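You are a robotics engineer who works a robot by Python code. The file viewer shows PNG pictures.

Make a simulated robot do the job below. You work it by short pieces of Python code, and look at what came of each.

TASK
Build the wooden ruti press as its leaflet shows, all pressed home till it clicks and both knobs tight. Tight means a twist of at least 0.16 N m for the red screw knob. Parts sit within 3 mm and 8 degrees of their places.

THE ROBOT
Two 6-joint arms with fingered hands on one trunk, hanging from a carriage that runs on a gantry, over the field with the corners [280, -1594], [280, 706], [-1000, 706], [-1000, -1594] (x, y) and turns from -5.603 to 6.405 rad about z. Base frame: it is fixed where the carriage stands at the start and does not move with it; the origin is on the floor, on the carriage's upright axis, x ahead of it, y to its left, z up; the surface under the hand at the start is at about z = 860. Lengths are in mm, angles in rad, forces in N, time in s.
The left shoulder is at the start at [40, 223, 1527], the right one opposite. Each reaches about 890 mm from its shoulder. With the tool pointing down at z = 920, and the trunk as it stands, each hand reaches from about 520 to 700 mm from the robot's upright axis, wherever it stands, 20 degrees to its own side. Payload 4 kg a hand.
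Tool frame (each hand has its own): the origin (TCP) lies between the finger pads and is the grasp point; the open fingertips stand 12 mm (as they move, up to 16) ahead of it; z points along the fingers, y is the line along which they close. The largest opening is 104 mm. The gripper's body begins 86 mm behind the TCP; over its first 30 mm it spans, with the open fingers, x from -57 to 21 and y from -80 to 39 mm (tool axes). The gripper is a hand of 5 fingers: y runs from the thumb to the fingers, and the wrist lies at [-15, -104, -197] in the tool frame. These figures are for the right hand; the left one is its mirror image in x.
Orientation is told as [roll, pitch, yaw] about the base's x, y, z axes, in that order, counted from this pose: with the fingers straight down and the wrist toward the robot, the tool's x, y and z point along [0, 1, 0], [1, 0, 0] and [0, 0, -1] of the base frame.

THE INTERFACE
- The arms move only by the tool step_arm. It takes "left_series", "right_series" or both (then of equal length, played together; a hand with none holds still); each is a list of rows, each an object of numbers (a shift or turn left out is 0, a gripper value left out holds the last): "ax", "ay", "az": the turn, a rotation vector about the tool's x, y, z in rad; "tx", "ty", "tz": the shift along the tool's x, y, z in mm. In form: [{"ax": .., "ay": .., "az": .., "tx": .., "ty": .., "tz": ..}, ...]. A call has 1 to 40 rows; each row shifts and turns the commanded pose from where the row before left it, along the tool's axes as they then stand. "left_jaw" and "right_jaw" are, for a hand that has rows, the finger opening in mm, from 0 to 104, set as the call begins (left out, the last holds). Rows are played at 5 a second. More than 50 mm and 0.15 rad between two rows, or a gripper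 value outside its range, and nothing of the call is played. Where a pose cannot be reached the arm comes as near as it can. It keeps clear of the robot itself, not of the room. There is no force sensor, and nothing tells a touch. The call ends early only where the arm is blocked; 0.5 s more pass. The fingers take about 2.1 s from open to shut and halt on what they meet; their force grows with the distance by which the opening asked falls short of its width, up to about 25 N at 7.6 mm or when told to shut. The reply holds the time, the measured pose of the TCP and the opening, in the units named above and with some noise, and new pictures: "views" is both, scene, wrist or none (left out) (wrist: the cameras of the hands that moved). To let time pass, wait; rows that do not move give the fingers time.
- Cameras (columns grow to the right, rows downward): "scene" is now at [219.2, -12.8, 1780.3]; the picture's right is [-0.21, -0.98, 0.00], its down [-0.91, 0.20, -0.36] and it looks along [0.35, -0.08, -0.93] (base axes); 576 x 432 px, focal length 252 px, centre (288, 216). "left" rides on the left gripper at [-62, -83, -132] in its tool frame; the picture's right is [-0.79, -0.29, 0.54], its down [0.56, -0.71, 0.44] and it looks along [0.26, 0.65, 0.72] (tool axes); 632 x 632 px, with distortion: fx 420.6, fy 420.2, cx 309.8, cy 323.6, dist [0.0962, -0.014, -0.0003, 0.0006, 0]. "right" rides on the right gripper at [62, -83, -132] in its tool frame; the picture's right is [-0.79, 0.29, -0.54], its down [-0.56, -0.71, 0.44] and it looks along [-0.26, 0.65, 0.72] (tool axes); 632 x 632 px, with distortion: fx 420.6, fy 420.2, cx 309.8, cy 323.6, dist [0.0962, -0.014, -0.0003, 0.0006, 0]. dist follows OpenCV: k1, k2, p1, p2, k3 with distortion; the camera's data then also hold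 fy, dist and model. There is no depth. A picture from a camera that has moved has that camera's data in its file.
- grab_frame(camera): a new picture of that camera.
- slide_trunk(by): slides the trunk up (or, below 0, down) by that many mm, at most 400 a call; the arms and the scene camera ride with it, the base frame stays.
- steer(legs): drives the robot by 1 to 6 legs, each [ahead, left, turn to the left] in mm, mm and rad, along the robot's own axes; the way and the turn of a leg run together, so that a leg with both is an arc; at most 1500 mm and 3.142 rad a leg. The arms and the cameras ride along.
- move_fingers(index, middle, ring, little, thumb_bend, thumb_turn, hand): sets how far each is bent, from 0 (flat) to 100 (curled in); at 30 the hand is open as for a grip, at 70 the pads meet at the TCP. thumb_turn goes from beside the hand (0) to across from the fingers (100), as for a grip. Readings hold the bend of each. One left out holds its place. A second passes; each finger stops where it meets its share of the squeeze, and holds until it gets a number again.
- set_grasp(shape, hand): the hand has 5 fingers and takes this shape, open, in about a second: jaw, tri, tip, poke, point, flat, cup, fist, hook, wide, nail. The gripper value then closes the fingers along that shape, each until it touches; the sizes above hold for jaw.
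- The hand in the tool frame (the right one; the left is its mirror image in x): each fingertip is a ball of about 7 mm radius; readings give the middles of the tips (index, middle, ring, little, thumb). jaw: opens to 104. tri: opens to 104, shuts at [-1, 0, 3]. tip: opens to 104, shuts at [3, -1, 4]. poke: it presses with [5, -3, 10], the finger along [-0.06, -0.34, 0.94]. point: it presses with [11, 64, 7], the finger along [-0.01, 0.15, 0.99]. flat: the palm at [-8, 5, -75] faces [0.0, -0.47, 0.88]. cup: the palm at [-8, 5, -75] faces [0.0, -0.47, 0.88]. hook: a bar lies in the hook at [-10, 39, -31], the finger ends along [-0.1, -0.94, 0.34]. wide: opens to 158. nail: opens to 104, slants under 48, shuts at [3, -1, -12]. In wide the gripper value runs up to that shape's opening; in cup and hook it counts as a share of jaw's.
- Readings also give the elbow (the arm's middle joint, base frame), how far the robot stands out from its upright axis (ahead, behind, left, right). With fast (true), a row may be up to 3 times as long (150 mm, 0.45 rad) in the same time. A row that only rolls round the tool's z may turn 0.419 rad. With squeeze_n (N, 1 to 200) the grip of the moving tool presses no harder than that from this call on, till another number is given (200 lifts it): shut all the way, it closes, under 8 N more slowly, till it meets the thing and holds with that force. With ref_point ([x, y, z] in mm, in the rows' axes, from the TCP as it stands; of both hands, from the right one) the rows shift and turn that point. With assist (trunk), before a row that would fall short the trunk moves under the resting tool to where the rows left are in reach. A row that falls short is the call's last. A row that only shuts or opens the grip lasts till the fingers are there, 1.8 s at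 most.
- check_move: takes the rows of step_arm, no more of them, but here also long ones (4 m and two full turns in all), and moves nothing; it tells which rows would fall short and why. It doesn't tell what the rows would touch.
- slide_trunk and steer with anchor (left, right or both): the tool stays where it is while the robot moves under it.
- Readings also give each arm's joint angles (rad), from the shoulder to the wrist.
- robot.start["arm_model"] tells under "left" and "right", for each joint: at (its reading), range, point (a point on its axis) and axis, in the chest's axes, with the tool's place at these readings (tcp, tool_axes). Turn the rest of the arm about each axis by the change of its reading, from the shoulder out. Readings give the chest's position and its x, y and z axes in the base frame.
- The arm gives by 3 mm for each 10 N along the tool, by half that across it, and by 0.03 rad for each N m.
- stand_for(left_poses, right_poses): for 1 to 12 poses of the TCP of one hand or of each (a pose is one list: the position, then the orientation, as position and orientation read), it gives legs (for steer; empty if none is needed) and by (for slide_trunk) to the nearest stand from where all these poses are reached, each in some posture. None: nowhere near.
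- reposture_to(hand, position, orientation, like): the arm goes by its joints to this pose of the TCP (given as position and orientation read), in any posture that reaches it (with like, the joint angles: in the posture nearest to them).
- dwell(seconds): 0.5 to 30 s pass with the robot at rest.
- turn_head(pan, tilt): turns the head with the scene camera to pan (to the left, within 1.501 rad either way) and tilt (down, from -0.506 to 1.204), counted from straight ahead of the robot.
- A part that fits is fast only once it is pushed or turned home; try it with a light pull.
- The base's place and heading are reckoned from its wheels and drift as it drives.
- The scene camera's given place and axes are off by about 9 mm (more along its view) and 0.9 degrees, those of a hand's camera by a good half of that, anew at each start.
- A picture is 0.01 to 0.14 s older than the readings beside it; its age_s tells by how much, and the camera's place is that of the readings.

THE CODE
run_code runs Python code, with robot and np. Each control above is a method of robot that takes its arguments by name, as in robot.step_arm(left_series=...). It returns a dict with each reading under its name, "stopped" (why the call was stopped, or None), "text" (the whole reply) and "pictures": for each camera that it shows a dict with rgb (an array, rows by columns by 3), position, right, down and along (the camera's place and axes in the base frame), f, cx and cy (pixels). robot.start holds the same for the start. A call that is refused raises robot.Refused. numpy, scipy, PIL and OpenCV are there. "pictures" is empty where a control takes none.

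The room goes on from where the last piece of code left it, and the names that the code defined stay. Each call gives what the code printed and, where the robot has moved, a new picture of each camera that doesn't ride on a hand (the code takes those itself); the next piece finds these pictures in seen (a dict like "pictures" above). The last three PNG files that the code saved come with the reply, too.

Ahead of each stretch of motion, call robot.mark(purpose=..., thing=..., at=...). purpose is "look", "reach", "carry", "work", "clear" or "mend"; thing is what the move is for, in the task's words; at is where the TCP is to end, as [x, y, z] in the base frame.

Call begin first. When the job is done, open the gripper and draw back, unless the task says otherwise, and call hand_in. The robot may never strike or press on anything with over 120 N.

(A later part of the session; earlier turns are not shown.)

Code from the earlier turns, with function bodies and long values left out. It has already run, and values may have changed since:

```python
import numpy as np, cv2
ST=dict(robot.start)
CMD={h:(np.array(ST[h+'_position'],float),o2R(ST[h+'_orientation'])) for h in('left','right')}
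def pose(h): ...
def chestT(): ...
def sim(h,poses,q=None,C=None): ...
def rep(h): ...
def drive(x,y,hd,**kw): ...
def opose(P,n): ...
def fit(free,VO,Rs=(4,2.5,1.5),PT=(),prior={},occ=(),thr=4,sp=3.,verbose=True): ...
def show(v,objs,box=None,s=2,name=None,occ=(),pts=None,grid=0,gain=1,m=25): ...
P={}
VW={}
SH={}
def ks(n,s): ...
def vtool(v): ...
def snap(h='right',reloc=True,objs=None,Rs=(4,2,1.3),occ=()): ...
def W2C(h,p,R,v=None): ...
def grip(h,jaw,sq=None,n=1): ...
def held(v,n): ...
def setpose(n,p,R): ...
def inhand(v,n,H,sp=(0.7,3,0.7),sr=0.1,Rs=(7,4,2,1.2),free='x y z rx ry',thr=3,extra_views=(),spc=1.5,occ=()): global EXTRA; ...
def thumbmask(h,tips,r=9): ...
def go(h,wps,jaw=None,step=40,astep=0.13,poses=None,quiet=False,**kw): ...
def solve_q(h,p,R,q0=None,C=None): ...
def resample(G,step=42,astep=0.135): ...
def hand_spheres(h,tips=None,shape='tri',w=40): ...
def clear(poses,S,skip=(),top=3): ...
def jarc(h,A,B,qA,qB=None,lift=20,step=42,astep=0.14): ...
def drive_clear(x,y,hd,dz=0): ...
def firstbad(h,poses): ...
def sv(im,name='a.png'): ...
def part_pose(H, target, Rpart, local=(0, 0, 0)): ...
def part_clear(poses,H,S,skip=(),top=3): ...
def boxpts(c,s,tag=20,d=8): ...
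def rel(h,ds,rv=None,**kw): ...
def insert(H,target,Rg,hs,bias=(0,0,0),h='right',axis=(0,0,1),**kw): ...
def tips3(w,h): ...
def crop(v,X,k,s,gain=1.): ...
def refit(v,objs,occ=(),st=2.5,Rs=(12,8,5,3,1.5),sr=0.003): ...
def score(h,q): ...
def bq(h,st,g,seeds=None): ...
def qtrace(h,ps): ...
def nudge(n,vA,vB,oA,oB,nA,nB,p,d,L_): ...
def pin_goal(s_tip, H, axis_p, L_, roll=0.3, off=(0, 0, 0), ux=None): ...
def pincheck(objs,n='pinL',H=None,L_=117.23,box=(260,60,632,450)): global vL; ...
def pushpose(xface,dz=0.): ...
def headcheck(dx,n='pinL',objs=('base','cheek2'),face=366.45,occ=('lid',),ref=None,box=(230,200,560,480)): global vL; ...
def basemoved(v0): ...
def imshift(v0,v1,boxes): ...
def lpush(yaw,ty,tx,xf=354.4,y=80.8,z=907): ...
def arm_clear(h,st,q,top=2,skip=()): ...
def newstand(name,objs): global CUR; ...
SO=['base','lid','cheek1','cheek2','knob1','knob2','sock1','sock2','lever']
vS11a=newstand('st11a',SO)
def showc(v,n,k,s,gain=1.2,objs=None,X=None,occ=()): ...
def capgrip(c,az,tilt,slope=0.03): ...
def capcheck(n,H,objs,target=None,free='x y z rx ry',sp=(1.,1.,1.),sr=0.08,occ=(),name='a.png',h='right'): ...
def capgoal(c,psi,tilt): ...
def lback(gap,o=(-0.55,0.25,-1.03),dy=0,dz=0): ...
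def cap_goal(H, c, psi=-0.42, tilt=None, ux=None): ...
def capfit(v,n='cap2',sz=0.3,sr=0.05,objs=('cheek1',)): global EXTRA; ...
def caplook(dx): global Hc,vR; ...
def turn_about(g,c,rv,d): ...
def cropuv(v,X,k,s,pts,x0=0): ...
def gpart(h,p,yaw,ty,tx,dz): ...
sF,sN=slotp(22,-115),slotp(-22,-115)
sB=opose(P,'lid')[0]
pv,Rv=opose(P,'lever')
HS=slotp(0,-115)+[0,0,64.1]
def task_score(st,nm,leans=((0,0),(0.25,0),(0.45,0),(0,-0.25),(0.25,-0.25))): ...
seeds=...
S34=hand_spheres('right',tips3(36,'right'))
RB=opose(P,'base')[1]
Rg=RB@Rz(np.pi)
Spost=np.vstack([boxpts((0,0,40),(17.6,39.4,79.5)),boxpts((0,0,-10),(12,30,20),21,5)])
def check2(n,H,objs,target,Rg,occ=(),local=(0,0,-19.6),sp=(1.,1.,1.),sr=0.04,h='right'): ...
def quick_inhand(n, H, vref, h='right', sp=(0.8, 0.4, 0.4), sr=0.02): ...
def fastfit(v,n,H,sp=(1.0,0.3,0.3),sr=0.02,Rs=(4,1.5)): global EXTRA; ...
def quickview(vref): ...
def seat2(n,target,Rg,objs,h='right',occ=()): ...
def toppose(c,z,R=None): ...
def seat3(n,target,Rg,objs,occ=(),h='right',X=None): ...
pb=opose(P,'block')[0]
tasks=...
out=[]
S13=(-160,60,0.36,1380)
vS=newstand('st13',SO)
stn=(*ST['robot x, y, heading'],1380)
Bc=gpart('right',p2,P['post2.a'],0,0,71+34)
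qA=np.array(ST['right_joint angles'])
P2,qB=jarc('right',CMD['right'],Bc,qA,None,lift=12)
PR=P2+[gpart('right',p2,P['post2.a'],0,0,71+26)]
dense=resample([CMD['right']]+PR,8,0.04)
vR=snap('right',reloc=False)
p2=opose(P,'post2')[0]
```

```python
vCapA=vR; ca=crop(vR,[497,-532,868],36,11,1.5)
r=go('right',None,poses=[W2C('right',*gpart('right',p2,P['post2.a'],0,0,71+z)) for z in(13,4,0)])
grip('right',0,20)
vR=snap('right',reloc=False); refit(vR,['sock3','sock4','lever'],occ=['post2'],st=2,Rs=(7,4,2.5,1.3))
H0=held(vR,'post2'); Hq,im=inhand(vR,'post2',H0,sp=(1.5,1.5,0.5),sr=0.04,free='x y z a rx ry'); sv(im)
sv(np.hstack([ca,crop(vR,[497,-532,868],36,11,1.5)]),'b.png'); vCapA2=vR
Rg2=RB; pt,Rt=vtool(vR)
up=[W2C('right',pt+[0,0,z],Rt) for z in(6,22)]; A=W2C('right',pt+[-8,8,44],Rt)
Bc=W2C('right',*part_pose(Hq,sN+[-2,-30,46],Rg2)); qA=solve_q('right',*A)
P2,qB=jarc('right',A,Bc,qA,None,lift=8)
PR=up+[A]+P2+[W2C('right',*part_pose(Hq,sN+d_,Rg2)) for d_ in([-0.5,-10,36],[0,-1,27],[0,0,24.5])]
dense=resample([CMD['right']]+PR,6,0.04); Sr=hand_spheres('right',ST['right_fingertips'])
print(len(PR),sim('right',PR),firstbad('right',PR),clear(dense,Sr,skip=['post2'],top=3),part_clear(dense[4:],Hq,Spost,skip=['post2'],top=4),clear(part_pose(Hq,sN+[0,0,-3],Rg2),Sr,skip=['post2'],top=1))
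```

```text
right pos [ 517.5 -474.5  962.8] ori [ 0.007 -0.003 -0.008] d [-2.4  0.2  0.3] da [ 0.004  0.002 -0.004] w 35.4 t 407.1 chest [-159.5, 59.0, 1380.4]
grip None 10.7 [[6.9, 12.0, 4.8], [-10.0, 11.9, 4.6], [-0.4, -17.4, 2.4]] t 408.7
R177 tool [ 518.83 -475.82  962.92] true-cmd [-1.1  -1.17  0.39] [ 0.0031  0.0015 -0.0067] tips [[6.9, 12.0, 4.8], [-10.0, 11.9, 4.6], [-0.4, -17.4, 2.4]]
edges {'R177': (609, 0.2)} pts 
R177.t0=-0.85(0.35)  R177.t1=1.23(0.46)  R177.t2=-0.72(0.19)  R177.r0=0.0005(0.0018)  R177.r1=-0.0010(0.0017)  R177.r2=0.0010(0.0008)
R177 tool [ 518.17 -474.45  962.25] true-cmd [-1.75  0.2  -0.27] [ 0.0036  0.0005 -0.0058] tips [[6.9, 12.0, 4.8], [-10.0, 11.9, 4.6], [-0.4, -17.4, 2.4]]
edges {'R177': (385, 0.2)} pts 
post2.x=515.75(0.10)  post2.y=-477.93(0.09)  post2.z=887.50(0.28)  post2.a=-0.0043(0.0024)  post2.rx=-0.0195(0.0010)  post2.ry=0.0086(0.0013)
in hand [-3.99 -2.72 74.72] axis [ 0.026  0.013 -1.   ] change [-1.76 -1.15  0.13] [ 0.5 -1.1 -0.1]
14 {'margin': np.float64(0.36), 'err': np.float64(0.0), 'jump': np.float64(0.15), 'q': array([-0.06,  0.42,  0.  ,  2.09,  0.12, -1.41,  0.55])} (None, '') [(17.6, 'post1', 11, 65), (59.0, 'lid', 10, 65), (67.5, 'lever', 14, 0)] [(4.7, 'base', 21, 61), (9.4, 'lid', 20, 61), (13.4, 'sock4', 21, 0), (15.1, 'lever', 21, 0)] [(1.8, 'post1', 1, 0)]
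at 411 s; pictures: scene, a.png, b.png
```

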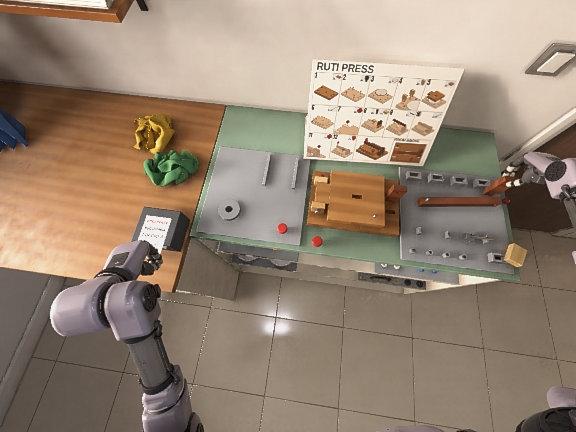

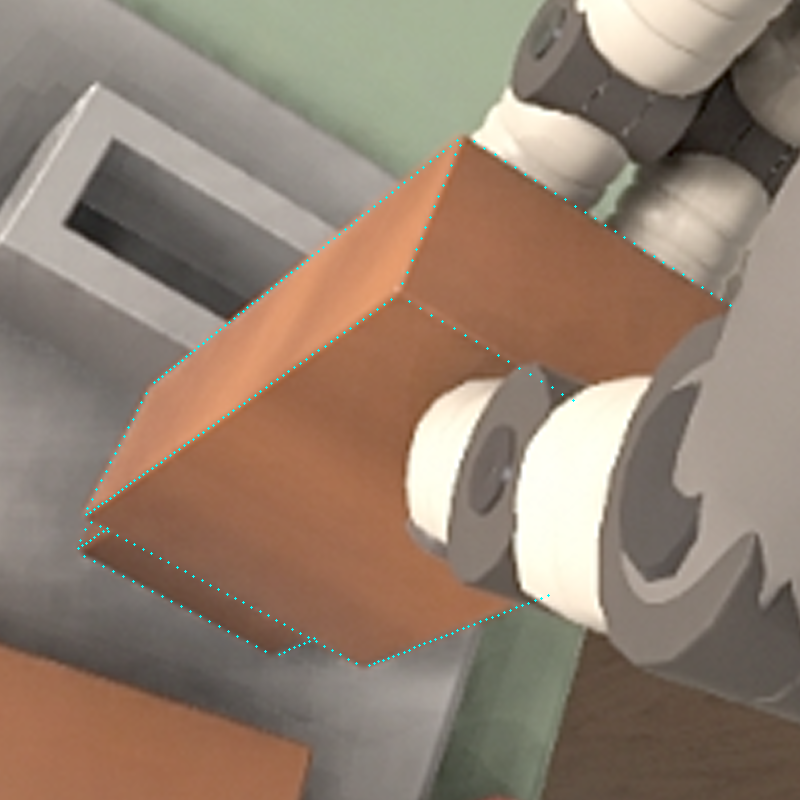

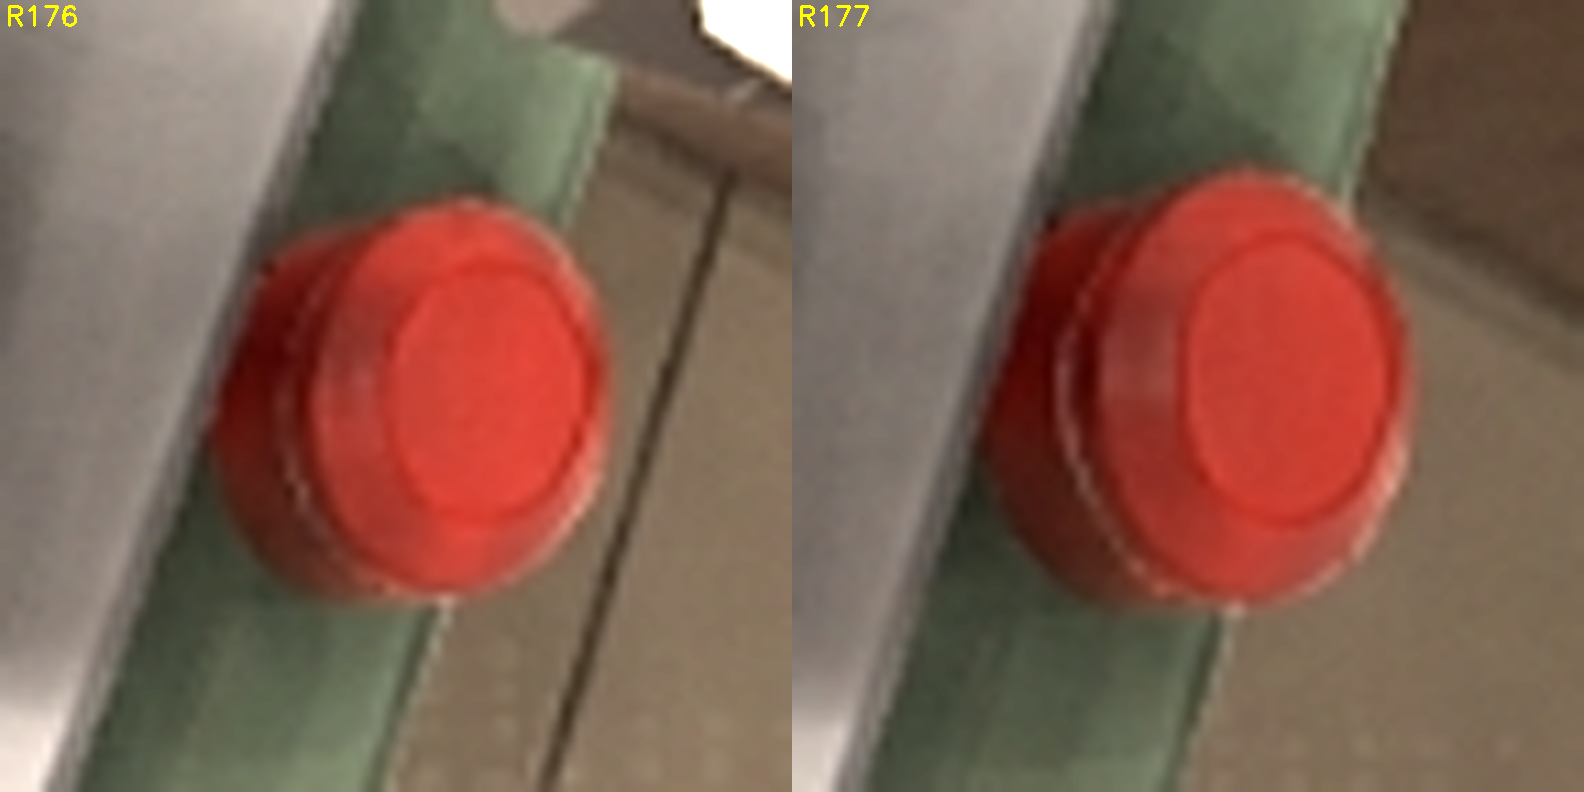

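```python
robot.mark(purpose='carry',thing='second dark post',at=[float(v) for v in part_pose(Hq,sN,Rg2)[0]])
PR[-1]=W2C('right',*part_pose(Hq,sN+[0,0,25.5],Rg2))
r=go('right',None,poses=PR)
OB2=['base','lid','post1','lever']
vR,Hq=check2('post2',Hq,OB2,sN,Rg2,sp=(1,1,0.5))
```

```text
right pos [ 399.7 -147.1  988.7] ori [ 0.02  -0.012 -0.005] d [-1.8 -0.3  0.8] da [-0.003  0.001 -0.003] w 9.0 t 414.9 chest [-159.5, 58.9, 1380.4]
R178 tool [ 401.09 -148.77  989.54] true-cmd [-0.4  -1.98  1.64] [-0.0023  0.0018 -0.0048] tips [[6.5, 12.1, 3.8], [-10.0, 11.9, 4.6], [0.1, -14.4, 3.4]]
edges {'R178': (644, 0.27)} pts 
R178.t0=0.34(0.22)  R178.t1=1.09(0.12)  R178.t2=-1.99(0.18)  R178.r0=0.0021(0.0005)  R178.r1=-0.0002(0.0010)  R178.r2=0.0012(0.0003)
R178 tool [ 401.54 -147.31  987.45] true-cmd [ 0.05 -0.52 -0.45] [-0.0003  0.0016 -0.0036] tips [[6.5, 12.1, 3.8], [-10.0, 11.9, 4.6], [0.1, -14.4, 3.4]]
edges {'R178': (386, 0.2)} pts 
post2.x=399.52(0.10)  post2.y=-148.17(0.08)  post2.z=912.17(0.27)  post2.a=-0.0197(0.0024)  post2.rx=0.0135(0.0010)  post2.ry=0.0000(0.0013)
in hand [-2.55 -2.9  75.22] axis [ 0.009  0.012 -1.   ] change [ 1.44 -0.17  0.5 ] [-0.1  1.   1.1]
error to goal: point [1.56 0.71 5.26] rot [ 0.014  0.    -0.018]
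at 416 s; pictures: scene, a.png
```

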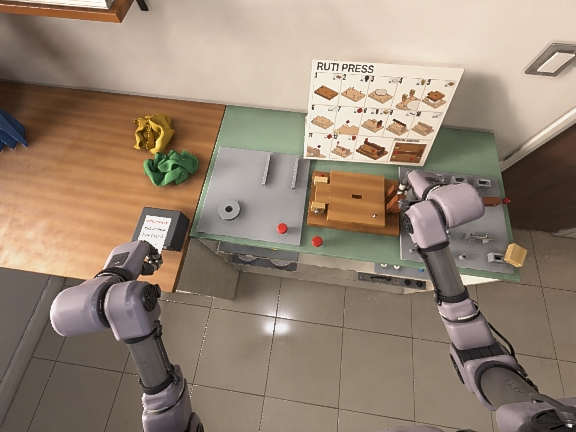

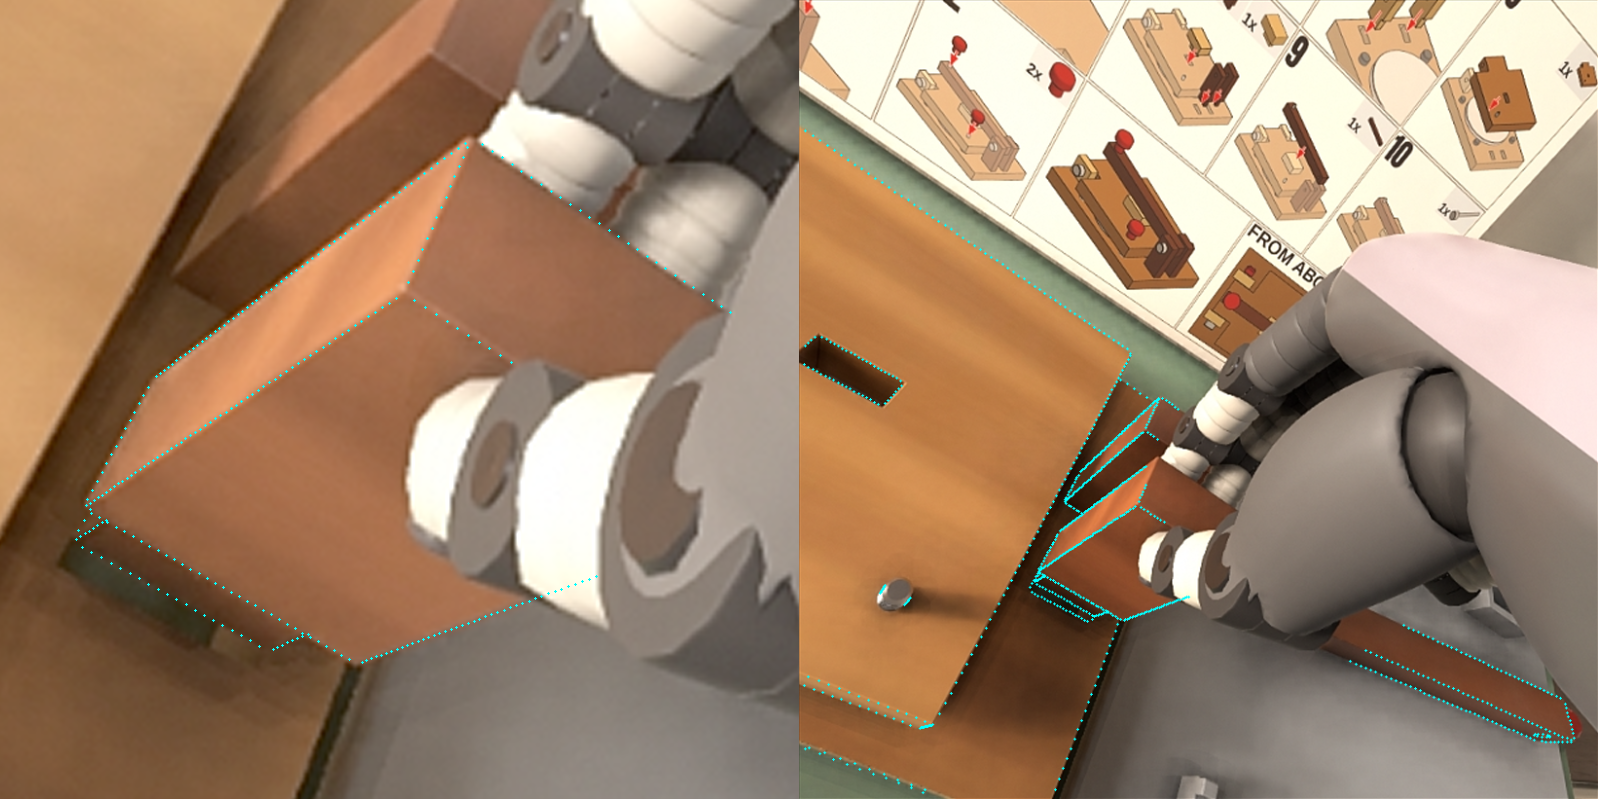

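```python
bias=np.array([0.0,0.2,0])
r=insert(Hq,sN,Rg2,[22.8,21.3,21.3],bias)
vR,Hq=check2('post2',Hq,OB2,sN,Rg2,sp=(0.8,0.6,0.4),sr=0.02)
r=insert(Hq,sN,Rg2,[20.6,19.3,17.5,15,13],bias)
vR,Hq=check2('post2',Hq,OB2,sN,Rg2,sp=(0.8,0.6,2),sr=0.03)
```

```text
right pos [ 399.9 -145.   984. ] ori [ 0.013 -0.012  0.015] d [ 0.   1.  -0.3] da [ 0.004  0.001 -0.001] w 8.8 t 418.5 chest [-159.5, 59.0, 1380.4]
R179 tool [ 400.08 -147.24  984.8 ] true-cmd [ 0.19 -1.26  0.47] [ 0.005   0.001  -0.0031] tips [[6.5, 12.1, 3.8], [-10.0, 11.9, 4.6], [0.1, -14.4, 3.4]]
edges {'R179': (644, 0.28)} pts 
R179.t0=0.30(0.22)  R179.t1=0.88(0.11)  R179.t2=-0.82(0.21)  R179.r0=-0.0004(0.0004)  R179.r1=0.0009(0.0011)  R179.r2=-0.0003(0.0003)
R179 tool [ 400.25 -146.43  983.92] true-cmd [ 0.35 -0.45 -0.41] [ 0.0046  0.0019 -0.0034] tips [[6.5, 12.1, 3.8], [-10.0, 11.9, 4.6], [0.1, -14.4, 3.4]]
edges {'R179': (377, 0.2)} pts 
post2.x=398.10(0.10)  post2.y=-148.41(0.08)  post2.z=908.38(0.25)  post2.a=0.0118(0.0025)  post2.rx=0.0027(0.0011)  post2.ry=0.0063(0.0013)
in hand [-2.98 -3.05 75.47] axis [ 0.011  0.018 -1.   ] change [-0.43 -0.15  0.26] [ 0.4 -0.1 -0.8]
error to goal: point [0.02 0.26 1.47] rot [0.003 0.006 0.014]
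right pos [ 399.1 -143.9  976.5] ori [ 0.008 -0.022  0.001] d [-0.2  1.9  0.2] da [ 0.002 -0.002 -0.001] w 8.8 t 422.2 chest [-159.4, 59.0, 1380.4]
R180 tool [ 398.95 -145.85  976.57] true-cmd [-0.36 -0.05  0.31] [ 0.0032 -0.001  -0.0011] tips [[6.5, 12.1, 3.8], [-10.0, 11.9, 4.6], [0.1, -14.4, 3.4]]
edges {'R180': (644, 0.31)} pts 
R180.t0=0.62(0.21)  R180.t1=0.54(0.12)  R180.t2=-0.48(0.21)  R180.r0=0.0010(0.0005)  R180.r1=0.0004(0.0011)  R180.r2=-0.0015(0.0003)
R180 tool [ 399.44 -145.31  976.  ] true-cmd [ 0.13  0.49 -0.26] [ 0.0042 -0.0006 -0.0026] tips [[6.5, 12.1, 3.8], [-10.0, 11.9, 4.6], [0.1, -14.4, 3.4]]
edges {'R180': (367, 0.2)} pts 
post2.x=398.21(0.12)  post2.y=-148.18(0.10)  post2.z=900.40(0.33)  post2.a=-0.0022(0.0025)  post2.rx=-0.0092(0.0011)  post2.ry=-0.0064(0.0017)
in hand [-3.66 -2.76 75.53] axis [ 0.02   0.014 -1.   ] change [-0.68  0.29  0.06] [-0.2 -0.5  0. ]
error to goal: point [ 0.38  0.25 -6.51] rot [-0.009 -0.006 -0.   ]
at 423 s; pictures: scene, a.png
```

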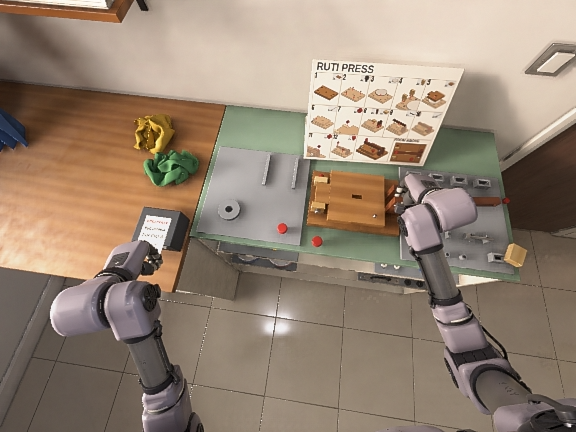

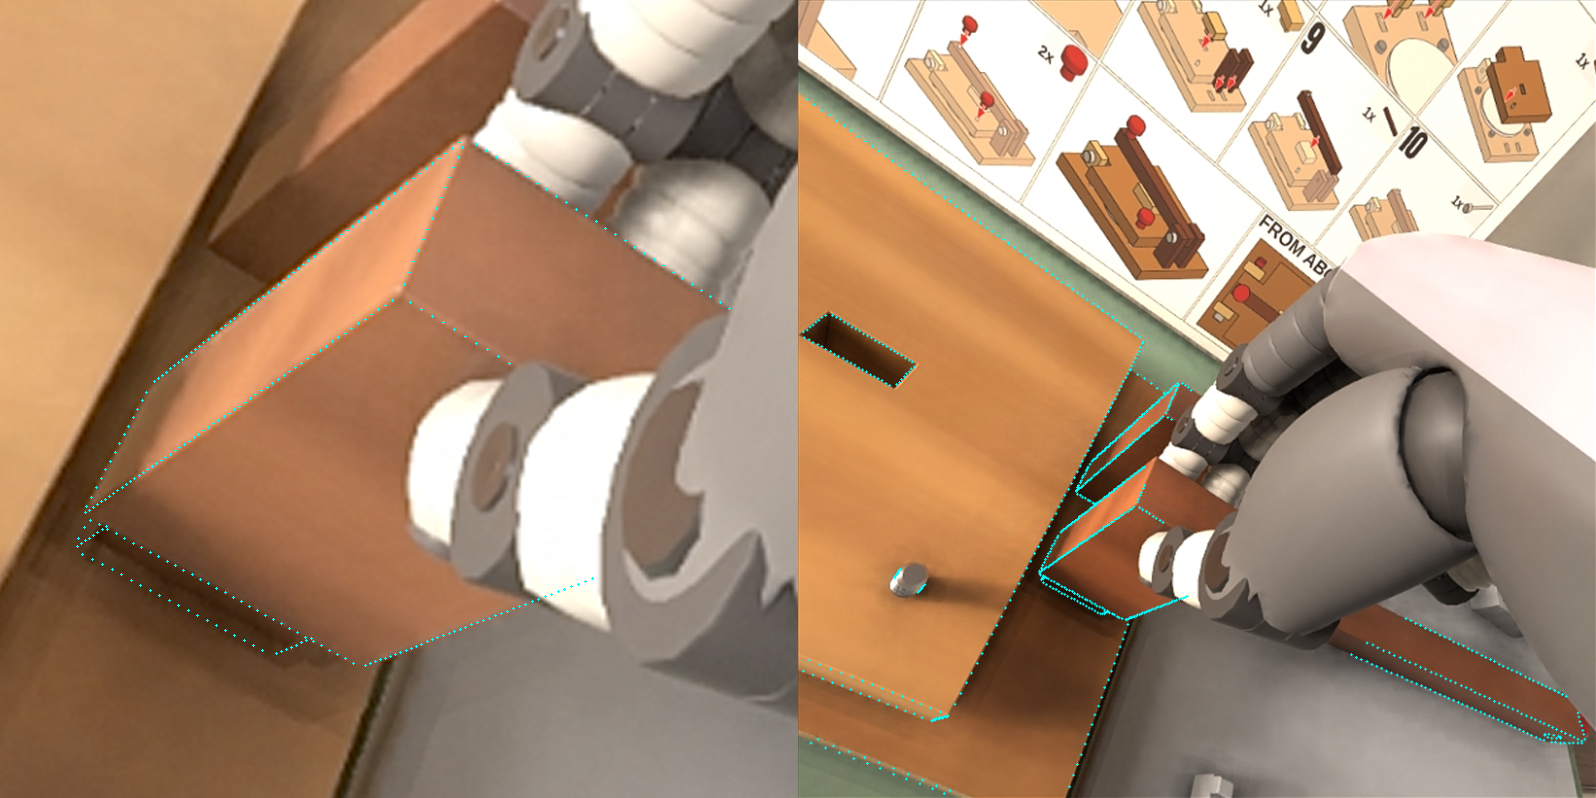

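```python
robot.mark(purpose='work',thing='second dark post (press home, light pull)',at=[float(v) for v in part_pose(Hq,sN,Rg2)[0]])
r=rel('right',[(0,-0.4,-4),(0,-0.6,-9),(-0.2,-0.7,-13),(-0.4,-0.7,-17),(-0.5,-0.7,-20)])
d1=pose('right')[0][2]-CMD['right'][0][2]
vR=seat3('post2',sN,Rg2,OB2)
r=rel('right',[(0,0,d1*0.6),(0,0,d1+1.5),(0,0,d1+4)])
vR=seat3('post2',sN,Rg2,OB2)
```

```text
right pos [ 399.1 -146.1  961.8] ori [ 0.007 -0.036  0.003] d [0.3 0.4 5.5] da [ 0.001 -0.016  0.001] w 8.7 t 424.8 chest [-159.3, 58.6, 1380.6]
R181 tool [ 399.65 -147.32  963.1 ] true-cmd [ 0.85 -0.82  6.84] [-0.0004 -0.0184  0.0013] tips [[6.6, 11.1, 4.3], [-8.6, 10.8, 4.5], [1.0, -15.5, 2.8]]
edges {'R181': (594, 0.32)} pts 
R181.t0=0.96(0.18)  R181.t1=0.51(0.14)  R181.t2=-0.36(0.21)  R181.r0=0.0019(0.0006)  R181.r1=0.0014(0.0011)  R181.r2=-0.0004(0.0004)
R181 tool [ 400.41 -146.6   962.51] true-cmd [ 1.61 -0.1   6.25] [ 0.0015 -0.017   0.0008] tips [[6.6, 11.1, 4.3], [-8.6, 10.8, 4.5], [1.0, -15.5, 2.8]]
edges {'R181': (242, 0.32)} pts 
post2.z=888.08(0.12)
z over seat 0.77
right pos [ 399.4 -146.5  964.3] ori [ 0.008 -0.022  0.   ] d [ 0.6  0.  -1.5] da [ 0.002 -0.002 -0.002] w 8.3 t 428.0 chest [-159.5, 59.0, 1380.3]
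R182 tool [ 399.35 -147.13  963.29] true-cmd [ 0.55 -0.63 -2.51] [ 0.0022 -0.0028 -0.0017] tips [[6.9, 11.6, 5.4], [-9.7, 11.9, 3.8], [-0.5, -14.7, 3.0]]
edges {'R182': (594, 0.33)} pts 
R182.t0=0.38(0.19)  R182.t1=0.19(0.14)  R182.t2=0.25(0.20)  R182.r0=0.0024(0.0006)  R182.r1=0.0007(0.0011)  R182.r2=0.0001(0.0004)
R182 tool [ 399.64 -146.63  963.34] true-cmd [ 0.84 -0.13 -2.46] [ 0.0046 -0.0021 -0.0016] tips [[6.9, 11.6, 5.4], [-9.7, 11.9, 3.8], [-0.5, -14.7, 3.0]]
edges {'R182': (235, 0.29)} pts 
post2.z=887.99(0.13)
z over seat 0.68
at 429 s; pictures: scene, a.png
```

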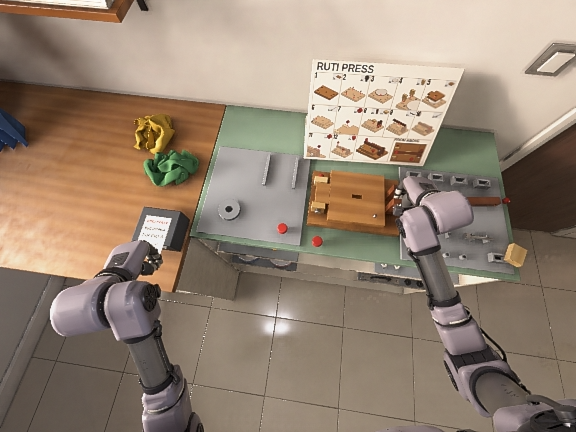

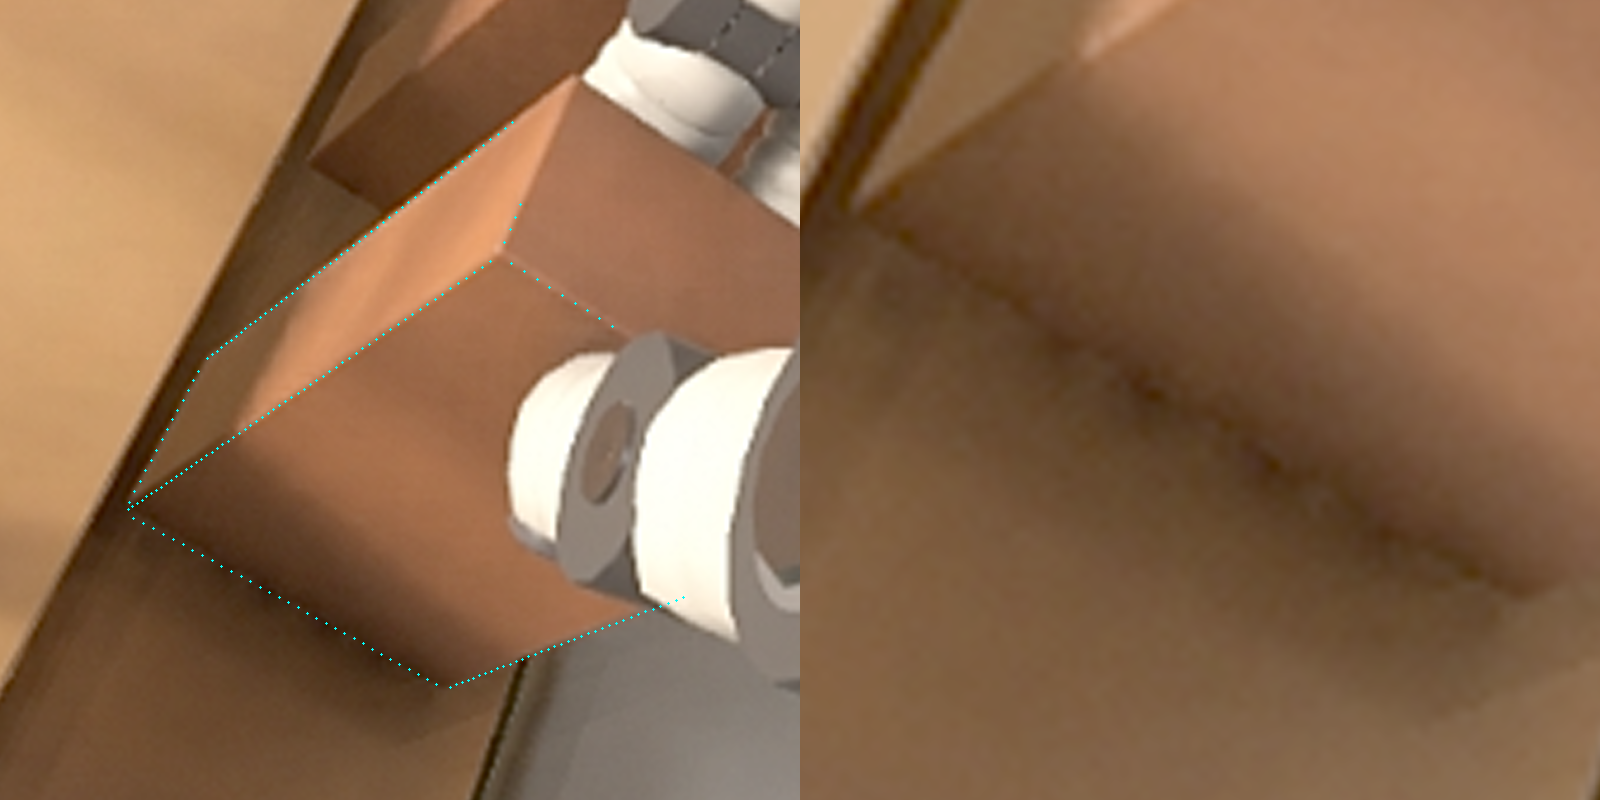

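```python
setpose('post2',sN,Rg2)
robot.mark(purpose='clear',thing='second dark post',at=[398.,-150.,992.])
r=go('right',None,poses=[(CMD['right'][0]+[-1.5,0,-2.2],CMD['right'][1])]*3,jaw=27)
pb=opose(P,'block')[0]; YB=P['block.a']
c0=CMD['right']; up=[(c0[0]+np.array(d_,float),c0[1]) for d_ in((-0.5,0,8),(-2,-3,26))]
for ty in(0.05,0.15,0.25):
    print(ty,[ (lambda q:(round(float(score('right',q)),2),None if q is None else q.round(2).tolist()))(bq('right',stn,gpart('right',p,yaw,ty,0,dz),seeds)[1]) for p,yaw,dz in((pb,YB,13.5),(pb,YB,50),(sB,P['lid.a'],13.5),(sB,P['lid.a'],50))])
```

```text
right pos [ 394.9 -146.3  962.7] ori [ 0.008 -0.022 -0.002] d [-2.4  0.2 -0.9] da [ 0.002 -0.002 -0.004] w 23.4 t 430.3 chest [-158.6, 58.3, 1379.7]
0.05 [(0.31, [-0.32, 1.26, 0.0, 0.87, 2.24, -1.23, -1.77]), (0.3, [-0.58, 1.44, 0.0, 0.96, 2.56, -1.14, -1.83]), (0.17, [0.11, -0.01, 0.0, 1.83, -0.18, -1.31, 0.35]), (0.17, [0.15, -0.01, 0.0, 1.91, -0.18, -1.42, 0.33])]
0.15 [(0.19, [-0.02, 1.16, 0.0, 0.67, 1.96, -1.46, -1.72]), (0.3, [-0.27, 1.31, 0.0, 0.85, 2.23, -1.36, -1.68]), (0.23, [0.08, 0.05, 0.0, 1.86, -0.05, -1.29, 0.4]), (0.24, [0.12, 0.06, 0.0, 1.94, -0.04, -1.4, 0.4])]
0.25 [(-1.0, None), (0.16, [0.09, 1.18, 0.0, 0.62, 1.88, -1.61, -1.64]), (0.3, [0.05, 0.12, 0.0, 1.88, 0.08, -1.25, 0.47]), (0.31, [0.09, 0.13, 0.0, 1.96, 0.09, -1.36, 0.48])]
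at 431 s; pictures: scene
```

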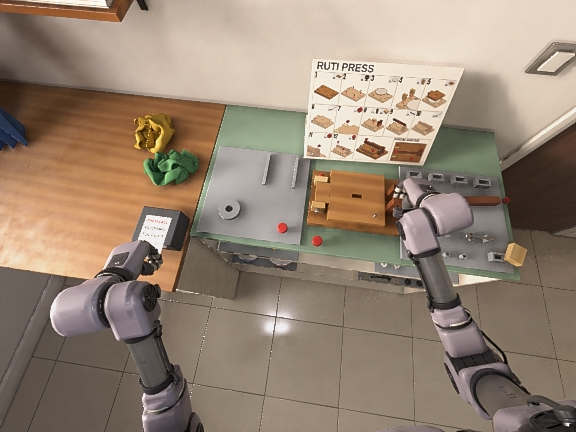

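```python
TYB=0.08
A=(c0[0]+[-12,-22,42],c0[1]); Bc=gpart('right',pb,YB,TYB,0,13.5+42); qA=solve_q('right',*A)
P2,qB=jarc('right',A,Bc,qA,np.array([-0.45,1.38,0,0.93,2.4,-1.2,-1.8]),lift=15); PR=[A]+P2+[gpart('right',pb,YB,TYB,0,13.5+27)]
S56=hand_spheres('right',tips3(56,'right')); dense=resample([up[-1]]+PR,8,0.04)
print(len(PR),sim('right',up+PR),firstbad('right',up+PR),clear(dense,S56,top=3),arm_clear('right',stn,qB))
r=go('right',None,poses=up,quiet=True)
robot.mark(purpose='reach',thing='pressure block',at=[float(v) for v in gpart('right',pb,YB,TYB,0,13.5)[0]])
r=go('right',None,poses=PR,jaw=56)
vR=snap('right',reloc=False); sv(show(vR,['block','pinS','lever','base','post1','post2'],s=1.8))
```

```text
17 {'margin': np.float64(0.31), 'err': np.float64(0.0), 'jump': np.float64(0.27), 'q': array([-0.45,  1.36,  0.  ,  0.94,  2.4 , -1.2 , -1.75])} (None, '') [(17.1, 'post1', 10, 0), (18.7, 'block', 11, 62), (23.7, 'post2', 10, 0)] ([(209.0, 'block', 31, 0), (243.3, 'env8', 31, 0)], array([  79., -451., 1327.]))
right pos [ 303.1 -507.3  930.9] ori [ 0.078 -0.003  1.126] d [-0.1  0.4 -0.8] da [ 0.002 -0.003  0.002] w 54.9 t 438.5 chest [-159.0, 58.3, 1379.5]
R183 tool [ 303.51 -508.    931.98] true-cmd [ 0.27 -0.33  0.24] [ 0.0033 -0.0029 -0.0001] tips [[9.2, 34.6, 4.1], [-10.4, 35.2, 3.9], [-0.1, -35.6, 3.0]]
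at 439 s; pictures: scene, a.png
```

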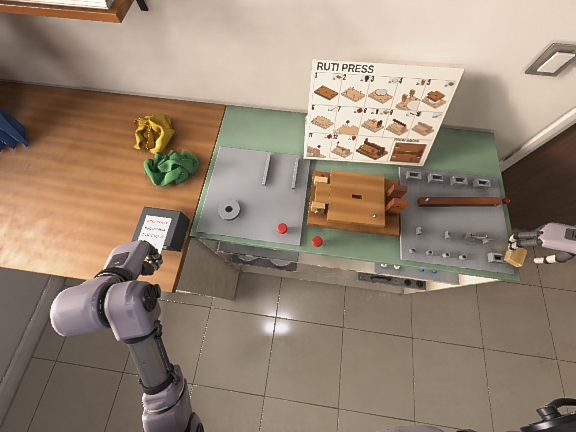

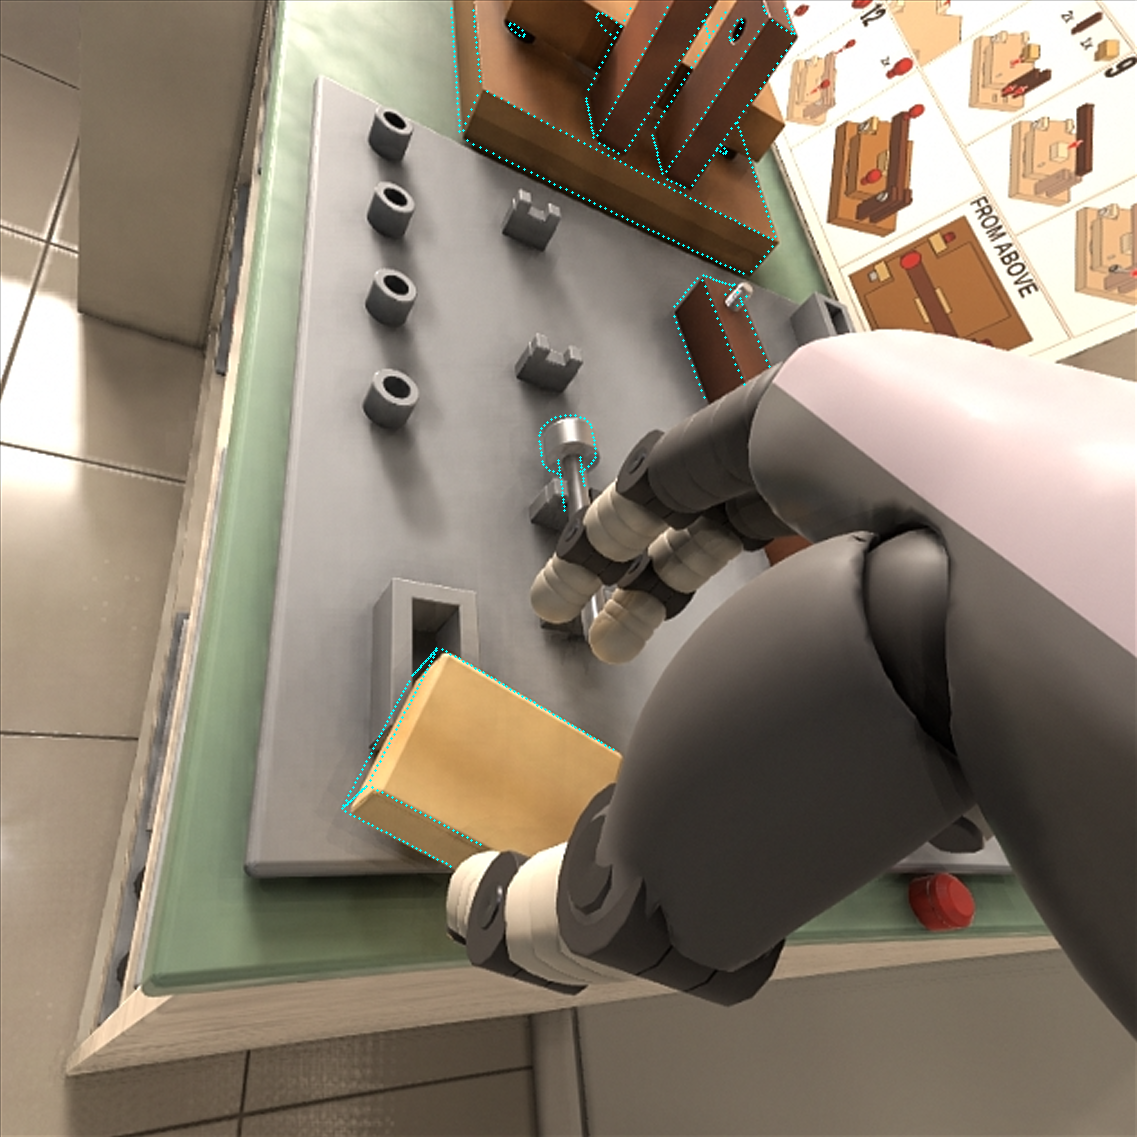

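```python
refit(vR,['base','lever','block','pinS'],occ=['post1','post2','lid'],st=2,Rs=(7,4,2.5,1.3))
fit(ks('block','x y a')+['qh','qw','ql'],{w:['block'] for w in('R48',vR)},Rs=(3,2,1.3),sp=2)
f0=SH['post']; SH['post']=lambda P:[f0(P)[0]]
fit(['post1.z','post2.z'],{vR:['post1','post2']},Rs=(3,2,1.3),sp=1.5,occ=['lid']); SH['post']=f0
a=show(vR,['post1','post2','base'],box=(310,30,420,130),s=7,gain=1.6); setpose('post1',sF,Rg); setpose('post2',sN,Rg2)
P['cap1.z']=859.6; m0=VW[vR]['mask']; VW[vR]['mask']=thumbmask('right',VW[vR]['tips'])*0
fit(ks('cap1','x y'),{w:['cap1'] for w in(vCapA,vCapA2,vR)},Rs=(9,6,3,1.5),sp=1,occ=['lever'])
b=showc(vR,'cap1',35,10,1.4); VW[vR]['mask']=m0; vCapA3=vR
sv(np.hstack([a[:700],b[:700],showc(vCapA2,'cap1',35,10,1.4)[:700]]),'b.png')
pb=opose(P,'block')[0]; YB=P['block.a']
r=go('right',None,poses=[W2C('right',*gpart('right',pb,YB,TYB,0,13.5+z)) for z in(13,4,0)])
grip('right',0,20)
vR=snap('right',reloc=False); refit(vR,['base','lever','pinS'],occ=['block','post1','post2','lid'],st=2,Rs=(7,4,2.5,1.3))
H0=held(vR,'block'); Hq,im=inhand(vR,'block',H0,sp=(1.5,1.5,0.7),sr=0.04,free='x y z a rx ry'); sv(im)
```

```text
edges {'R183': (553, 0.2)} pts 
R183.t0=-1.42(0.18)  R183.t1=0.79(0.10)  R183.t2=-0.33(0.35)  R183.r0=0.0007(0.0007)  R183.r1=0.0003(0.0010)  R183.r2=-0.0005(0.0003)
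R183 tool [ 302.07 -507.16  931.66] true-cmd [-1.17  0.52 -0.08] [ 0.0039 -0.0026 -0.0007] tips [[9.2, 34.6, 4.1], [-10.4, 35.2, 3.9], [-0.1, -35.6, 3.0]]
edges {'R48': (195, 0.13), 'R183': (208, 0.18)} pts 
block.x=302.84(0.07)  block.y=-509.10(0.07)  block.a=1.1191(0.0020)  qh=19.99(0.12)  qw=38.06(0.10)  ql=53.84(0.12)
edges {'R183': (308, 0.38)} pts 
post1.z=887.86(0.11)  post2.z=887.79(0.19)
edges {'R176': (228, 0.42), 'R177': (249, 0.39), 'R183': (155, 0.64)} pts 
cap1.x=498.02(0.04)  cap1.y=-532.94(0.04)
right pos [ 302.5 -506.9  902.8] ori [0.085 0.005 1.115] d [-1.8  1.4 -2. ] da [ 0.002  0.004 -0.005] w 54.9 t 442.3 chest [-159.0, 58.5, 1379.4]
grip None 36.4 [[8.4, 25.0, 3.4], [-10.7, 23.6, 4.7], [0.3, -27.3, 3.9]] t 443.9
R184 tool [ 304.   -508.16  903.8 ] true-cmd [-0.29  0.15 -1.02] [ 0.0003  0.0045 -0.005 ] tips [[8.4, 25.0, 3.4], [-10.7, 23.6, 4.7], [0.3, -27.3, 3.9]]
edges {'R184': (324, 0.16)} pts 
R184.t0=-1.51(0.34)  R184.t1=1.86(0.33)  R184.t2=0.12(0.46)  R184.r0=-0.0017(0.0008)  R184.r1=-0.0017(0.0009)  R184.r2=-0.0008(0.0007)
R184 tool [ 302.77 -506.6   903.97] true-cmd [-1.52  1.71 -0.85] [-0.0014  0.0028 -0.0058] tips [[8.4, 25.0, 3.4], [-10.7, 23.6, 4.7], [0.3, -27.3, 3.9]]
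edges {'R184': (275, 0.26)} pts 
block.x=302.13(0.14)  block.y=-509.17(0.17)  block.z=887.85(0.32)  block.a=1.1121(0.0022)  block.rx=0.0148(0.0041)  block.ry=0.0765(0.0030)
in hand [-1.89 -2.46 16.04] axis [ 0.007  0.013 -1.   ] change [ 0.62 -0.37 -0.19] [1.2 4.3 0.5]
at 444 s; pictures: scene, a.png
```

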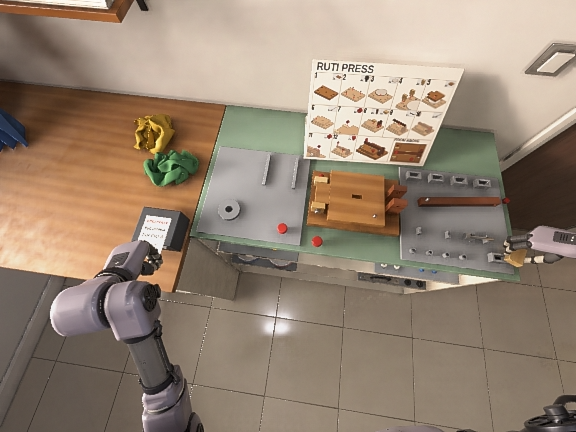

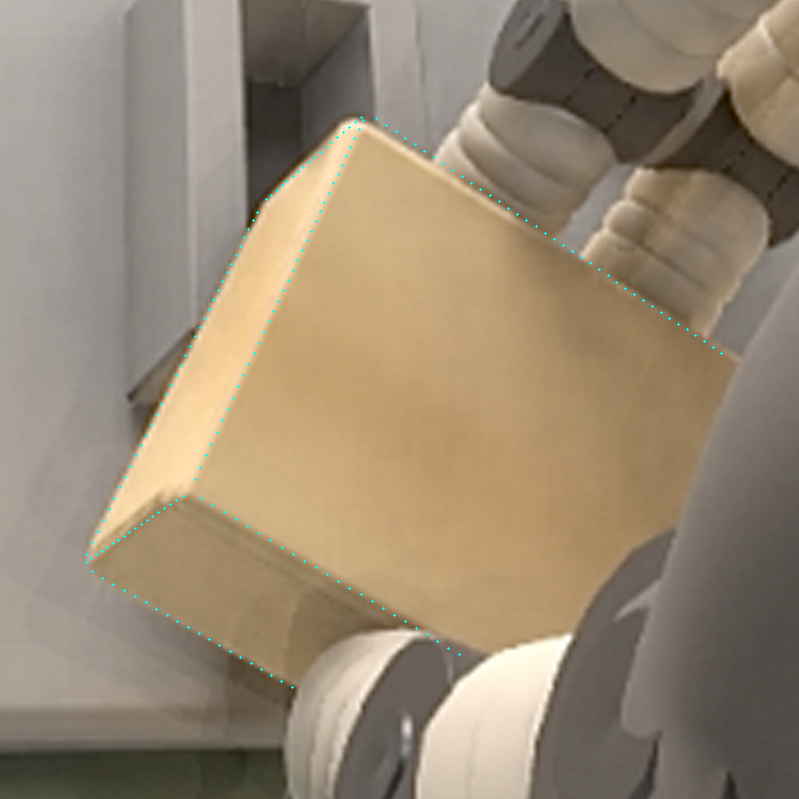

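```python
pl_,Rl_=opose(P,'lid'); sB=pl_.copy(); RgB=Rl_.copy(); pt,Rt=vtool(vR)
Sblk=np.vstack([boxpts((0,0,10),(38,54,20)),boxpts((0,0,-10),(12,30,20),21,5)])
up=[W2C('right',pt+[0,-0.3,z],Rt) for z in(7,26)]; A=W2C('right',pt+[3,6,50],Rt)
Bc=W2C('right',*part_pose(Hq,sB+[-14,-14,58],RgB)); qA=bq('right',stn,A,[np.array(ST['right_joint angles'])])[1]
P2,qB=jarc('right',A,Bc,qA,np.array([0.12,0.06,0,1.94,-0.1,-1.4,0.4]),lift=38); n_=len(P2)
P2=[(g[0]+np.array([-35*np.sin(np.pi*((i+1)/n_)**2),0,0]),g[1]) for i,g in enumerate(P2)]
PR=up+[A]+P2+[W2C('right',*part_pose(Hq,sB+d_,RgB)) for d_ in([-4,-3,37],[0,0,26])]
dense=resample([CMD['right']]+PR,6,0.04); Sr=hand_spheres('right',ST['right_fingertips'])
print(len(PR),sim('right',PR),firstbad('right',PR),clear(dense[4:],Sr,skip=['block'],top=3),part_clear(dense[6:],Hq,Sblk,skip=['block'],top=4))
```

```text
25 {'margin': np.float64(0.0), 'err': np.float64(111.4), 'jump': np.float64(0.36), 'q': array([-1.15,  2.57,  0.  ,  1.94,  0.09, -0.72,  2.95])} (8, "(row 8: the arm can't take that pose from this posture; short by 22.0 ") [(30.6, 'lid', 14, 95), (31.0, 'post2', 11, 72), (35.7, 'env8', 11, 0)] [(6.8, 'lid', 21, 93), (8.5, 'post2', 21, 74), (23.7, 'env8', 21, 0), (30.8, 'disc', 21, 93)]
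at 447 s; pictures: scene
```

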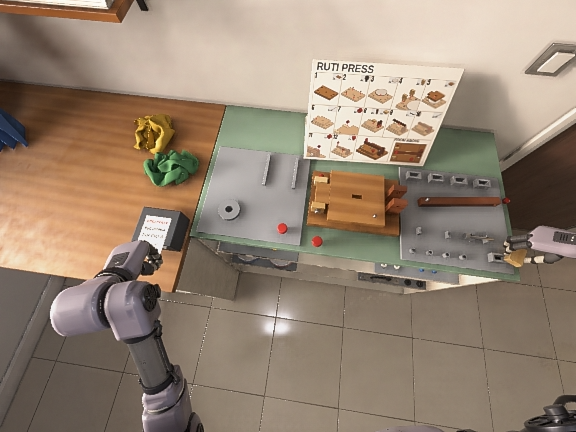

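```python
qBs=np.array([0.12,0.06,0,1.94,-0.1,-1.4,0.4])
for Mx in(385,410):
    M=np.array([Mx,-185,1024.]); qM=qA*0.3+qBs*0.7; c_,Rc_=chestT()
    # orientation at M: that of the joint-wise path
    Pj,_=jarc('right',A,Bc,qA,qBs,lift=0); k=int(np.argmin([abs(g[0][1]-M[1]) for g in Pj])); Mg=(M,Pj[k][1]); qM=bq('right',stn,Mg,[qM])[1]
    Pa,_=jarc('right',A,Mg,qA,qM,lift=8); Pb,_=jarc('right',Mg,Bc,qM,qBs,lift=10)
    PR=up+[A]+Pa+Pb+[W2C('right',*part_pose(Hq,sB+d_,RgB)) for d_ in([-4,-3,37],[0,0,26])]
    dense=resample([CMD['right']]+PR,6,0.04)
    print(len(PR),sim('right',PR),firstbad('right',PR),clear(dense[4:],Sr,skip=['block'],top=2),part_clear(dense[6:],Hq,Sblk,skip=['block'],top=3))
qtrace('right',PR)
```

```text
23 {'margin': np.float64(0.14), 'err': np.float64(0.0), 'jump': np.float64(0.27), 'q': array([ 0.15, -0.04,  0.  ,  1.86, -0.24, -1.37,  0.3 ])} (None, '') [(30.6, 'lid', 14, 92), (35.7, 'env8', 11, 0)] [(6.8, 'lid', 21, 90), (14.9, 'post2', 21, 74), (23.7, 'env8', 21, 0)]
22 {'margin': np.float64(0.14), 'err': np.float64(0.1), 'jump': np.float64(0.27), 'q': array([ 0.15, -0.04,  0.  ,  1.86, -0.24, -1.37,  0.3 ])} (None, '') [(30.6, 'lid', 14, 92), (35.9, 'env8', 11, 0)] [(6.8, 'lid', 21, 90), (15.6, 'post2', 21, 74), (19.3, 'post1', 21, 73)]
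[[ 304.   -509.    912.     -0.31    1.27    0.87    2.23   -1.25   -1.73    0.63    0.  ]
 [ 304.   -509.    931.     -0.43    1.35    0.93    2.38   -1.21   -1.74    0.49    0.  ]
 [ 307.   -502.    955.     -0.65    1.5     0.99    2.65   -1.13   -1.81    0.22    0.  ]
 [ 318.   -469.    965.     -0.54    1.5     1.12    2.43   -1.17   -1.64    0.43    0.  ]
 [ 330.   -433.    975.     -0.43    1.48    1.29    2.2    -1.21   -1.46    0.66    0.  ]
 [ 342.   -396.    985.     -0.32    1.44    1.47    1.96   -1.25   -1.28    0.76    0.  ]
 [ 354.   -358.    994.     -0.24    1.37    1.64    1.73   -1.29   -1.1     0.72    0.  ]
 [ 366.   -320.   1002.     -0.18    1.29    1.81    1.5    -1.33   -0.92    0.68    0.  ]
 [ 378.   -283.   1009.     -0.13    1.18    1.94    1.27   -1.37   -0.74    0.58    0.  ]
 [ 388.   -252.   1014.     -0.09    1.07    2.02    1.09   -1.39   -0.59    0.49    0.  ]
 [ 397.   -226.   1018.     -0.06    0.97    2.07    0.94   -1.41   -0.47    0.45    0.  ]
 [ 404.   -205.   1021.     -0.03    0.86    2.09    0.81   -1.43   -0.36    0.42    0.  ]
 [ 410.   -185.   1024.     -0.      0.77    2.11    0.69   -1.45   -0.27    0.4     0.  ]
 [ 410.   -163.   1024.     -0.      0.65    2.14    0.54   -1.45   -0.18    0.37    0.  ]
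 [ 410.   -143.   1023.      0.01    0.54    2.15    0.41   -1.46   -0.1     0.36    0.  ]
 [ 410.   -125.   1021.      0.02    0.43    2.15    0.29   -1.46   -0.02    0.36    0.  ]
 [ 411.   -107.   1017.      0.04    0.32    2.13    0.17   -1.47    0.05    0.38    0.  ]
 [ 411.    -89.   1011.      0.07    0.2     2.1     0.05   -1.47    0.12    0.38    0.  ]
 [ 411.    -69.   1003.      0.1     0.09    2.06   -0.07   -1.48    0.2     0.27    0.  ]
 [ 411.    -49.    994.      0.14   -0.01    1.99   -0.21   -1.49    0.29    0.17    0.  ]
 [ 421.    -38.    973.      0.15   -0.04    1.9    -0.23   -1.41    0.29    0.14    0.  ]
 [ 425.    -35.    962.      0.15   -0.04    1.86   -0.24   -1.37    0.3     0.14    0.  ]]
at 450 s; pictures: scene
```

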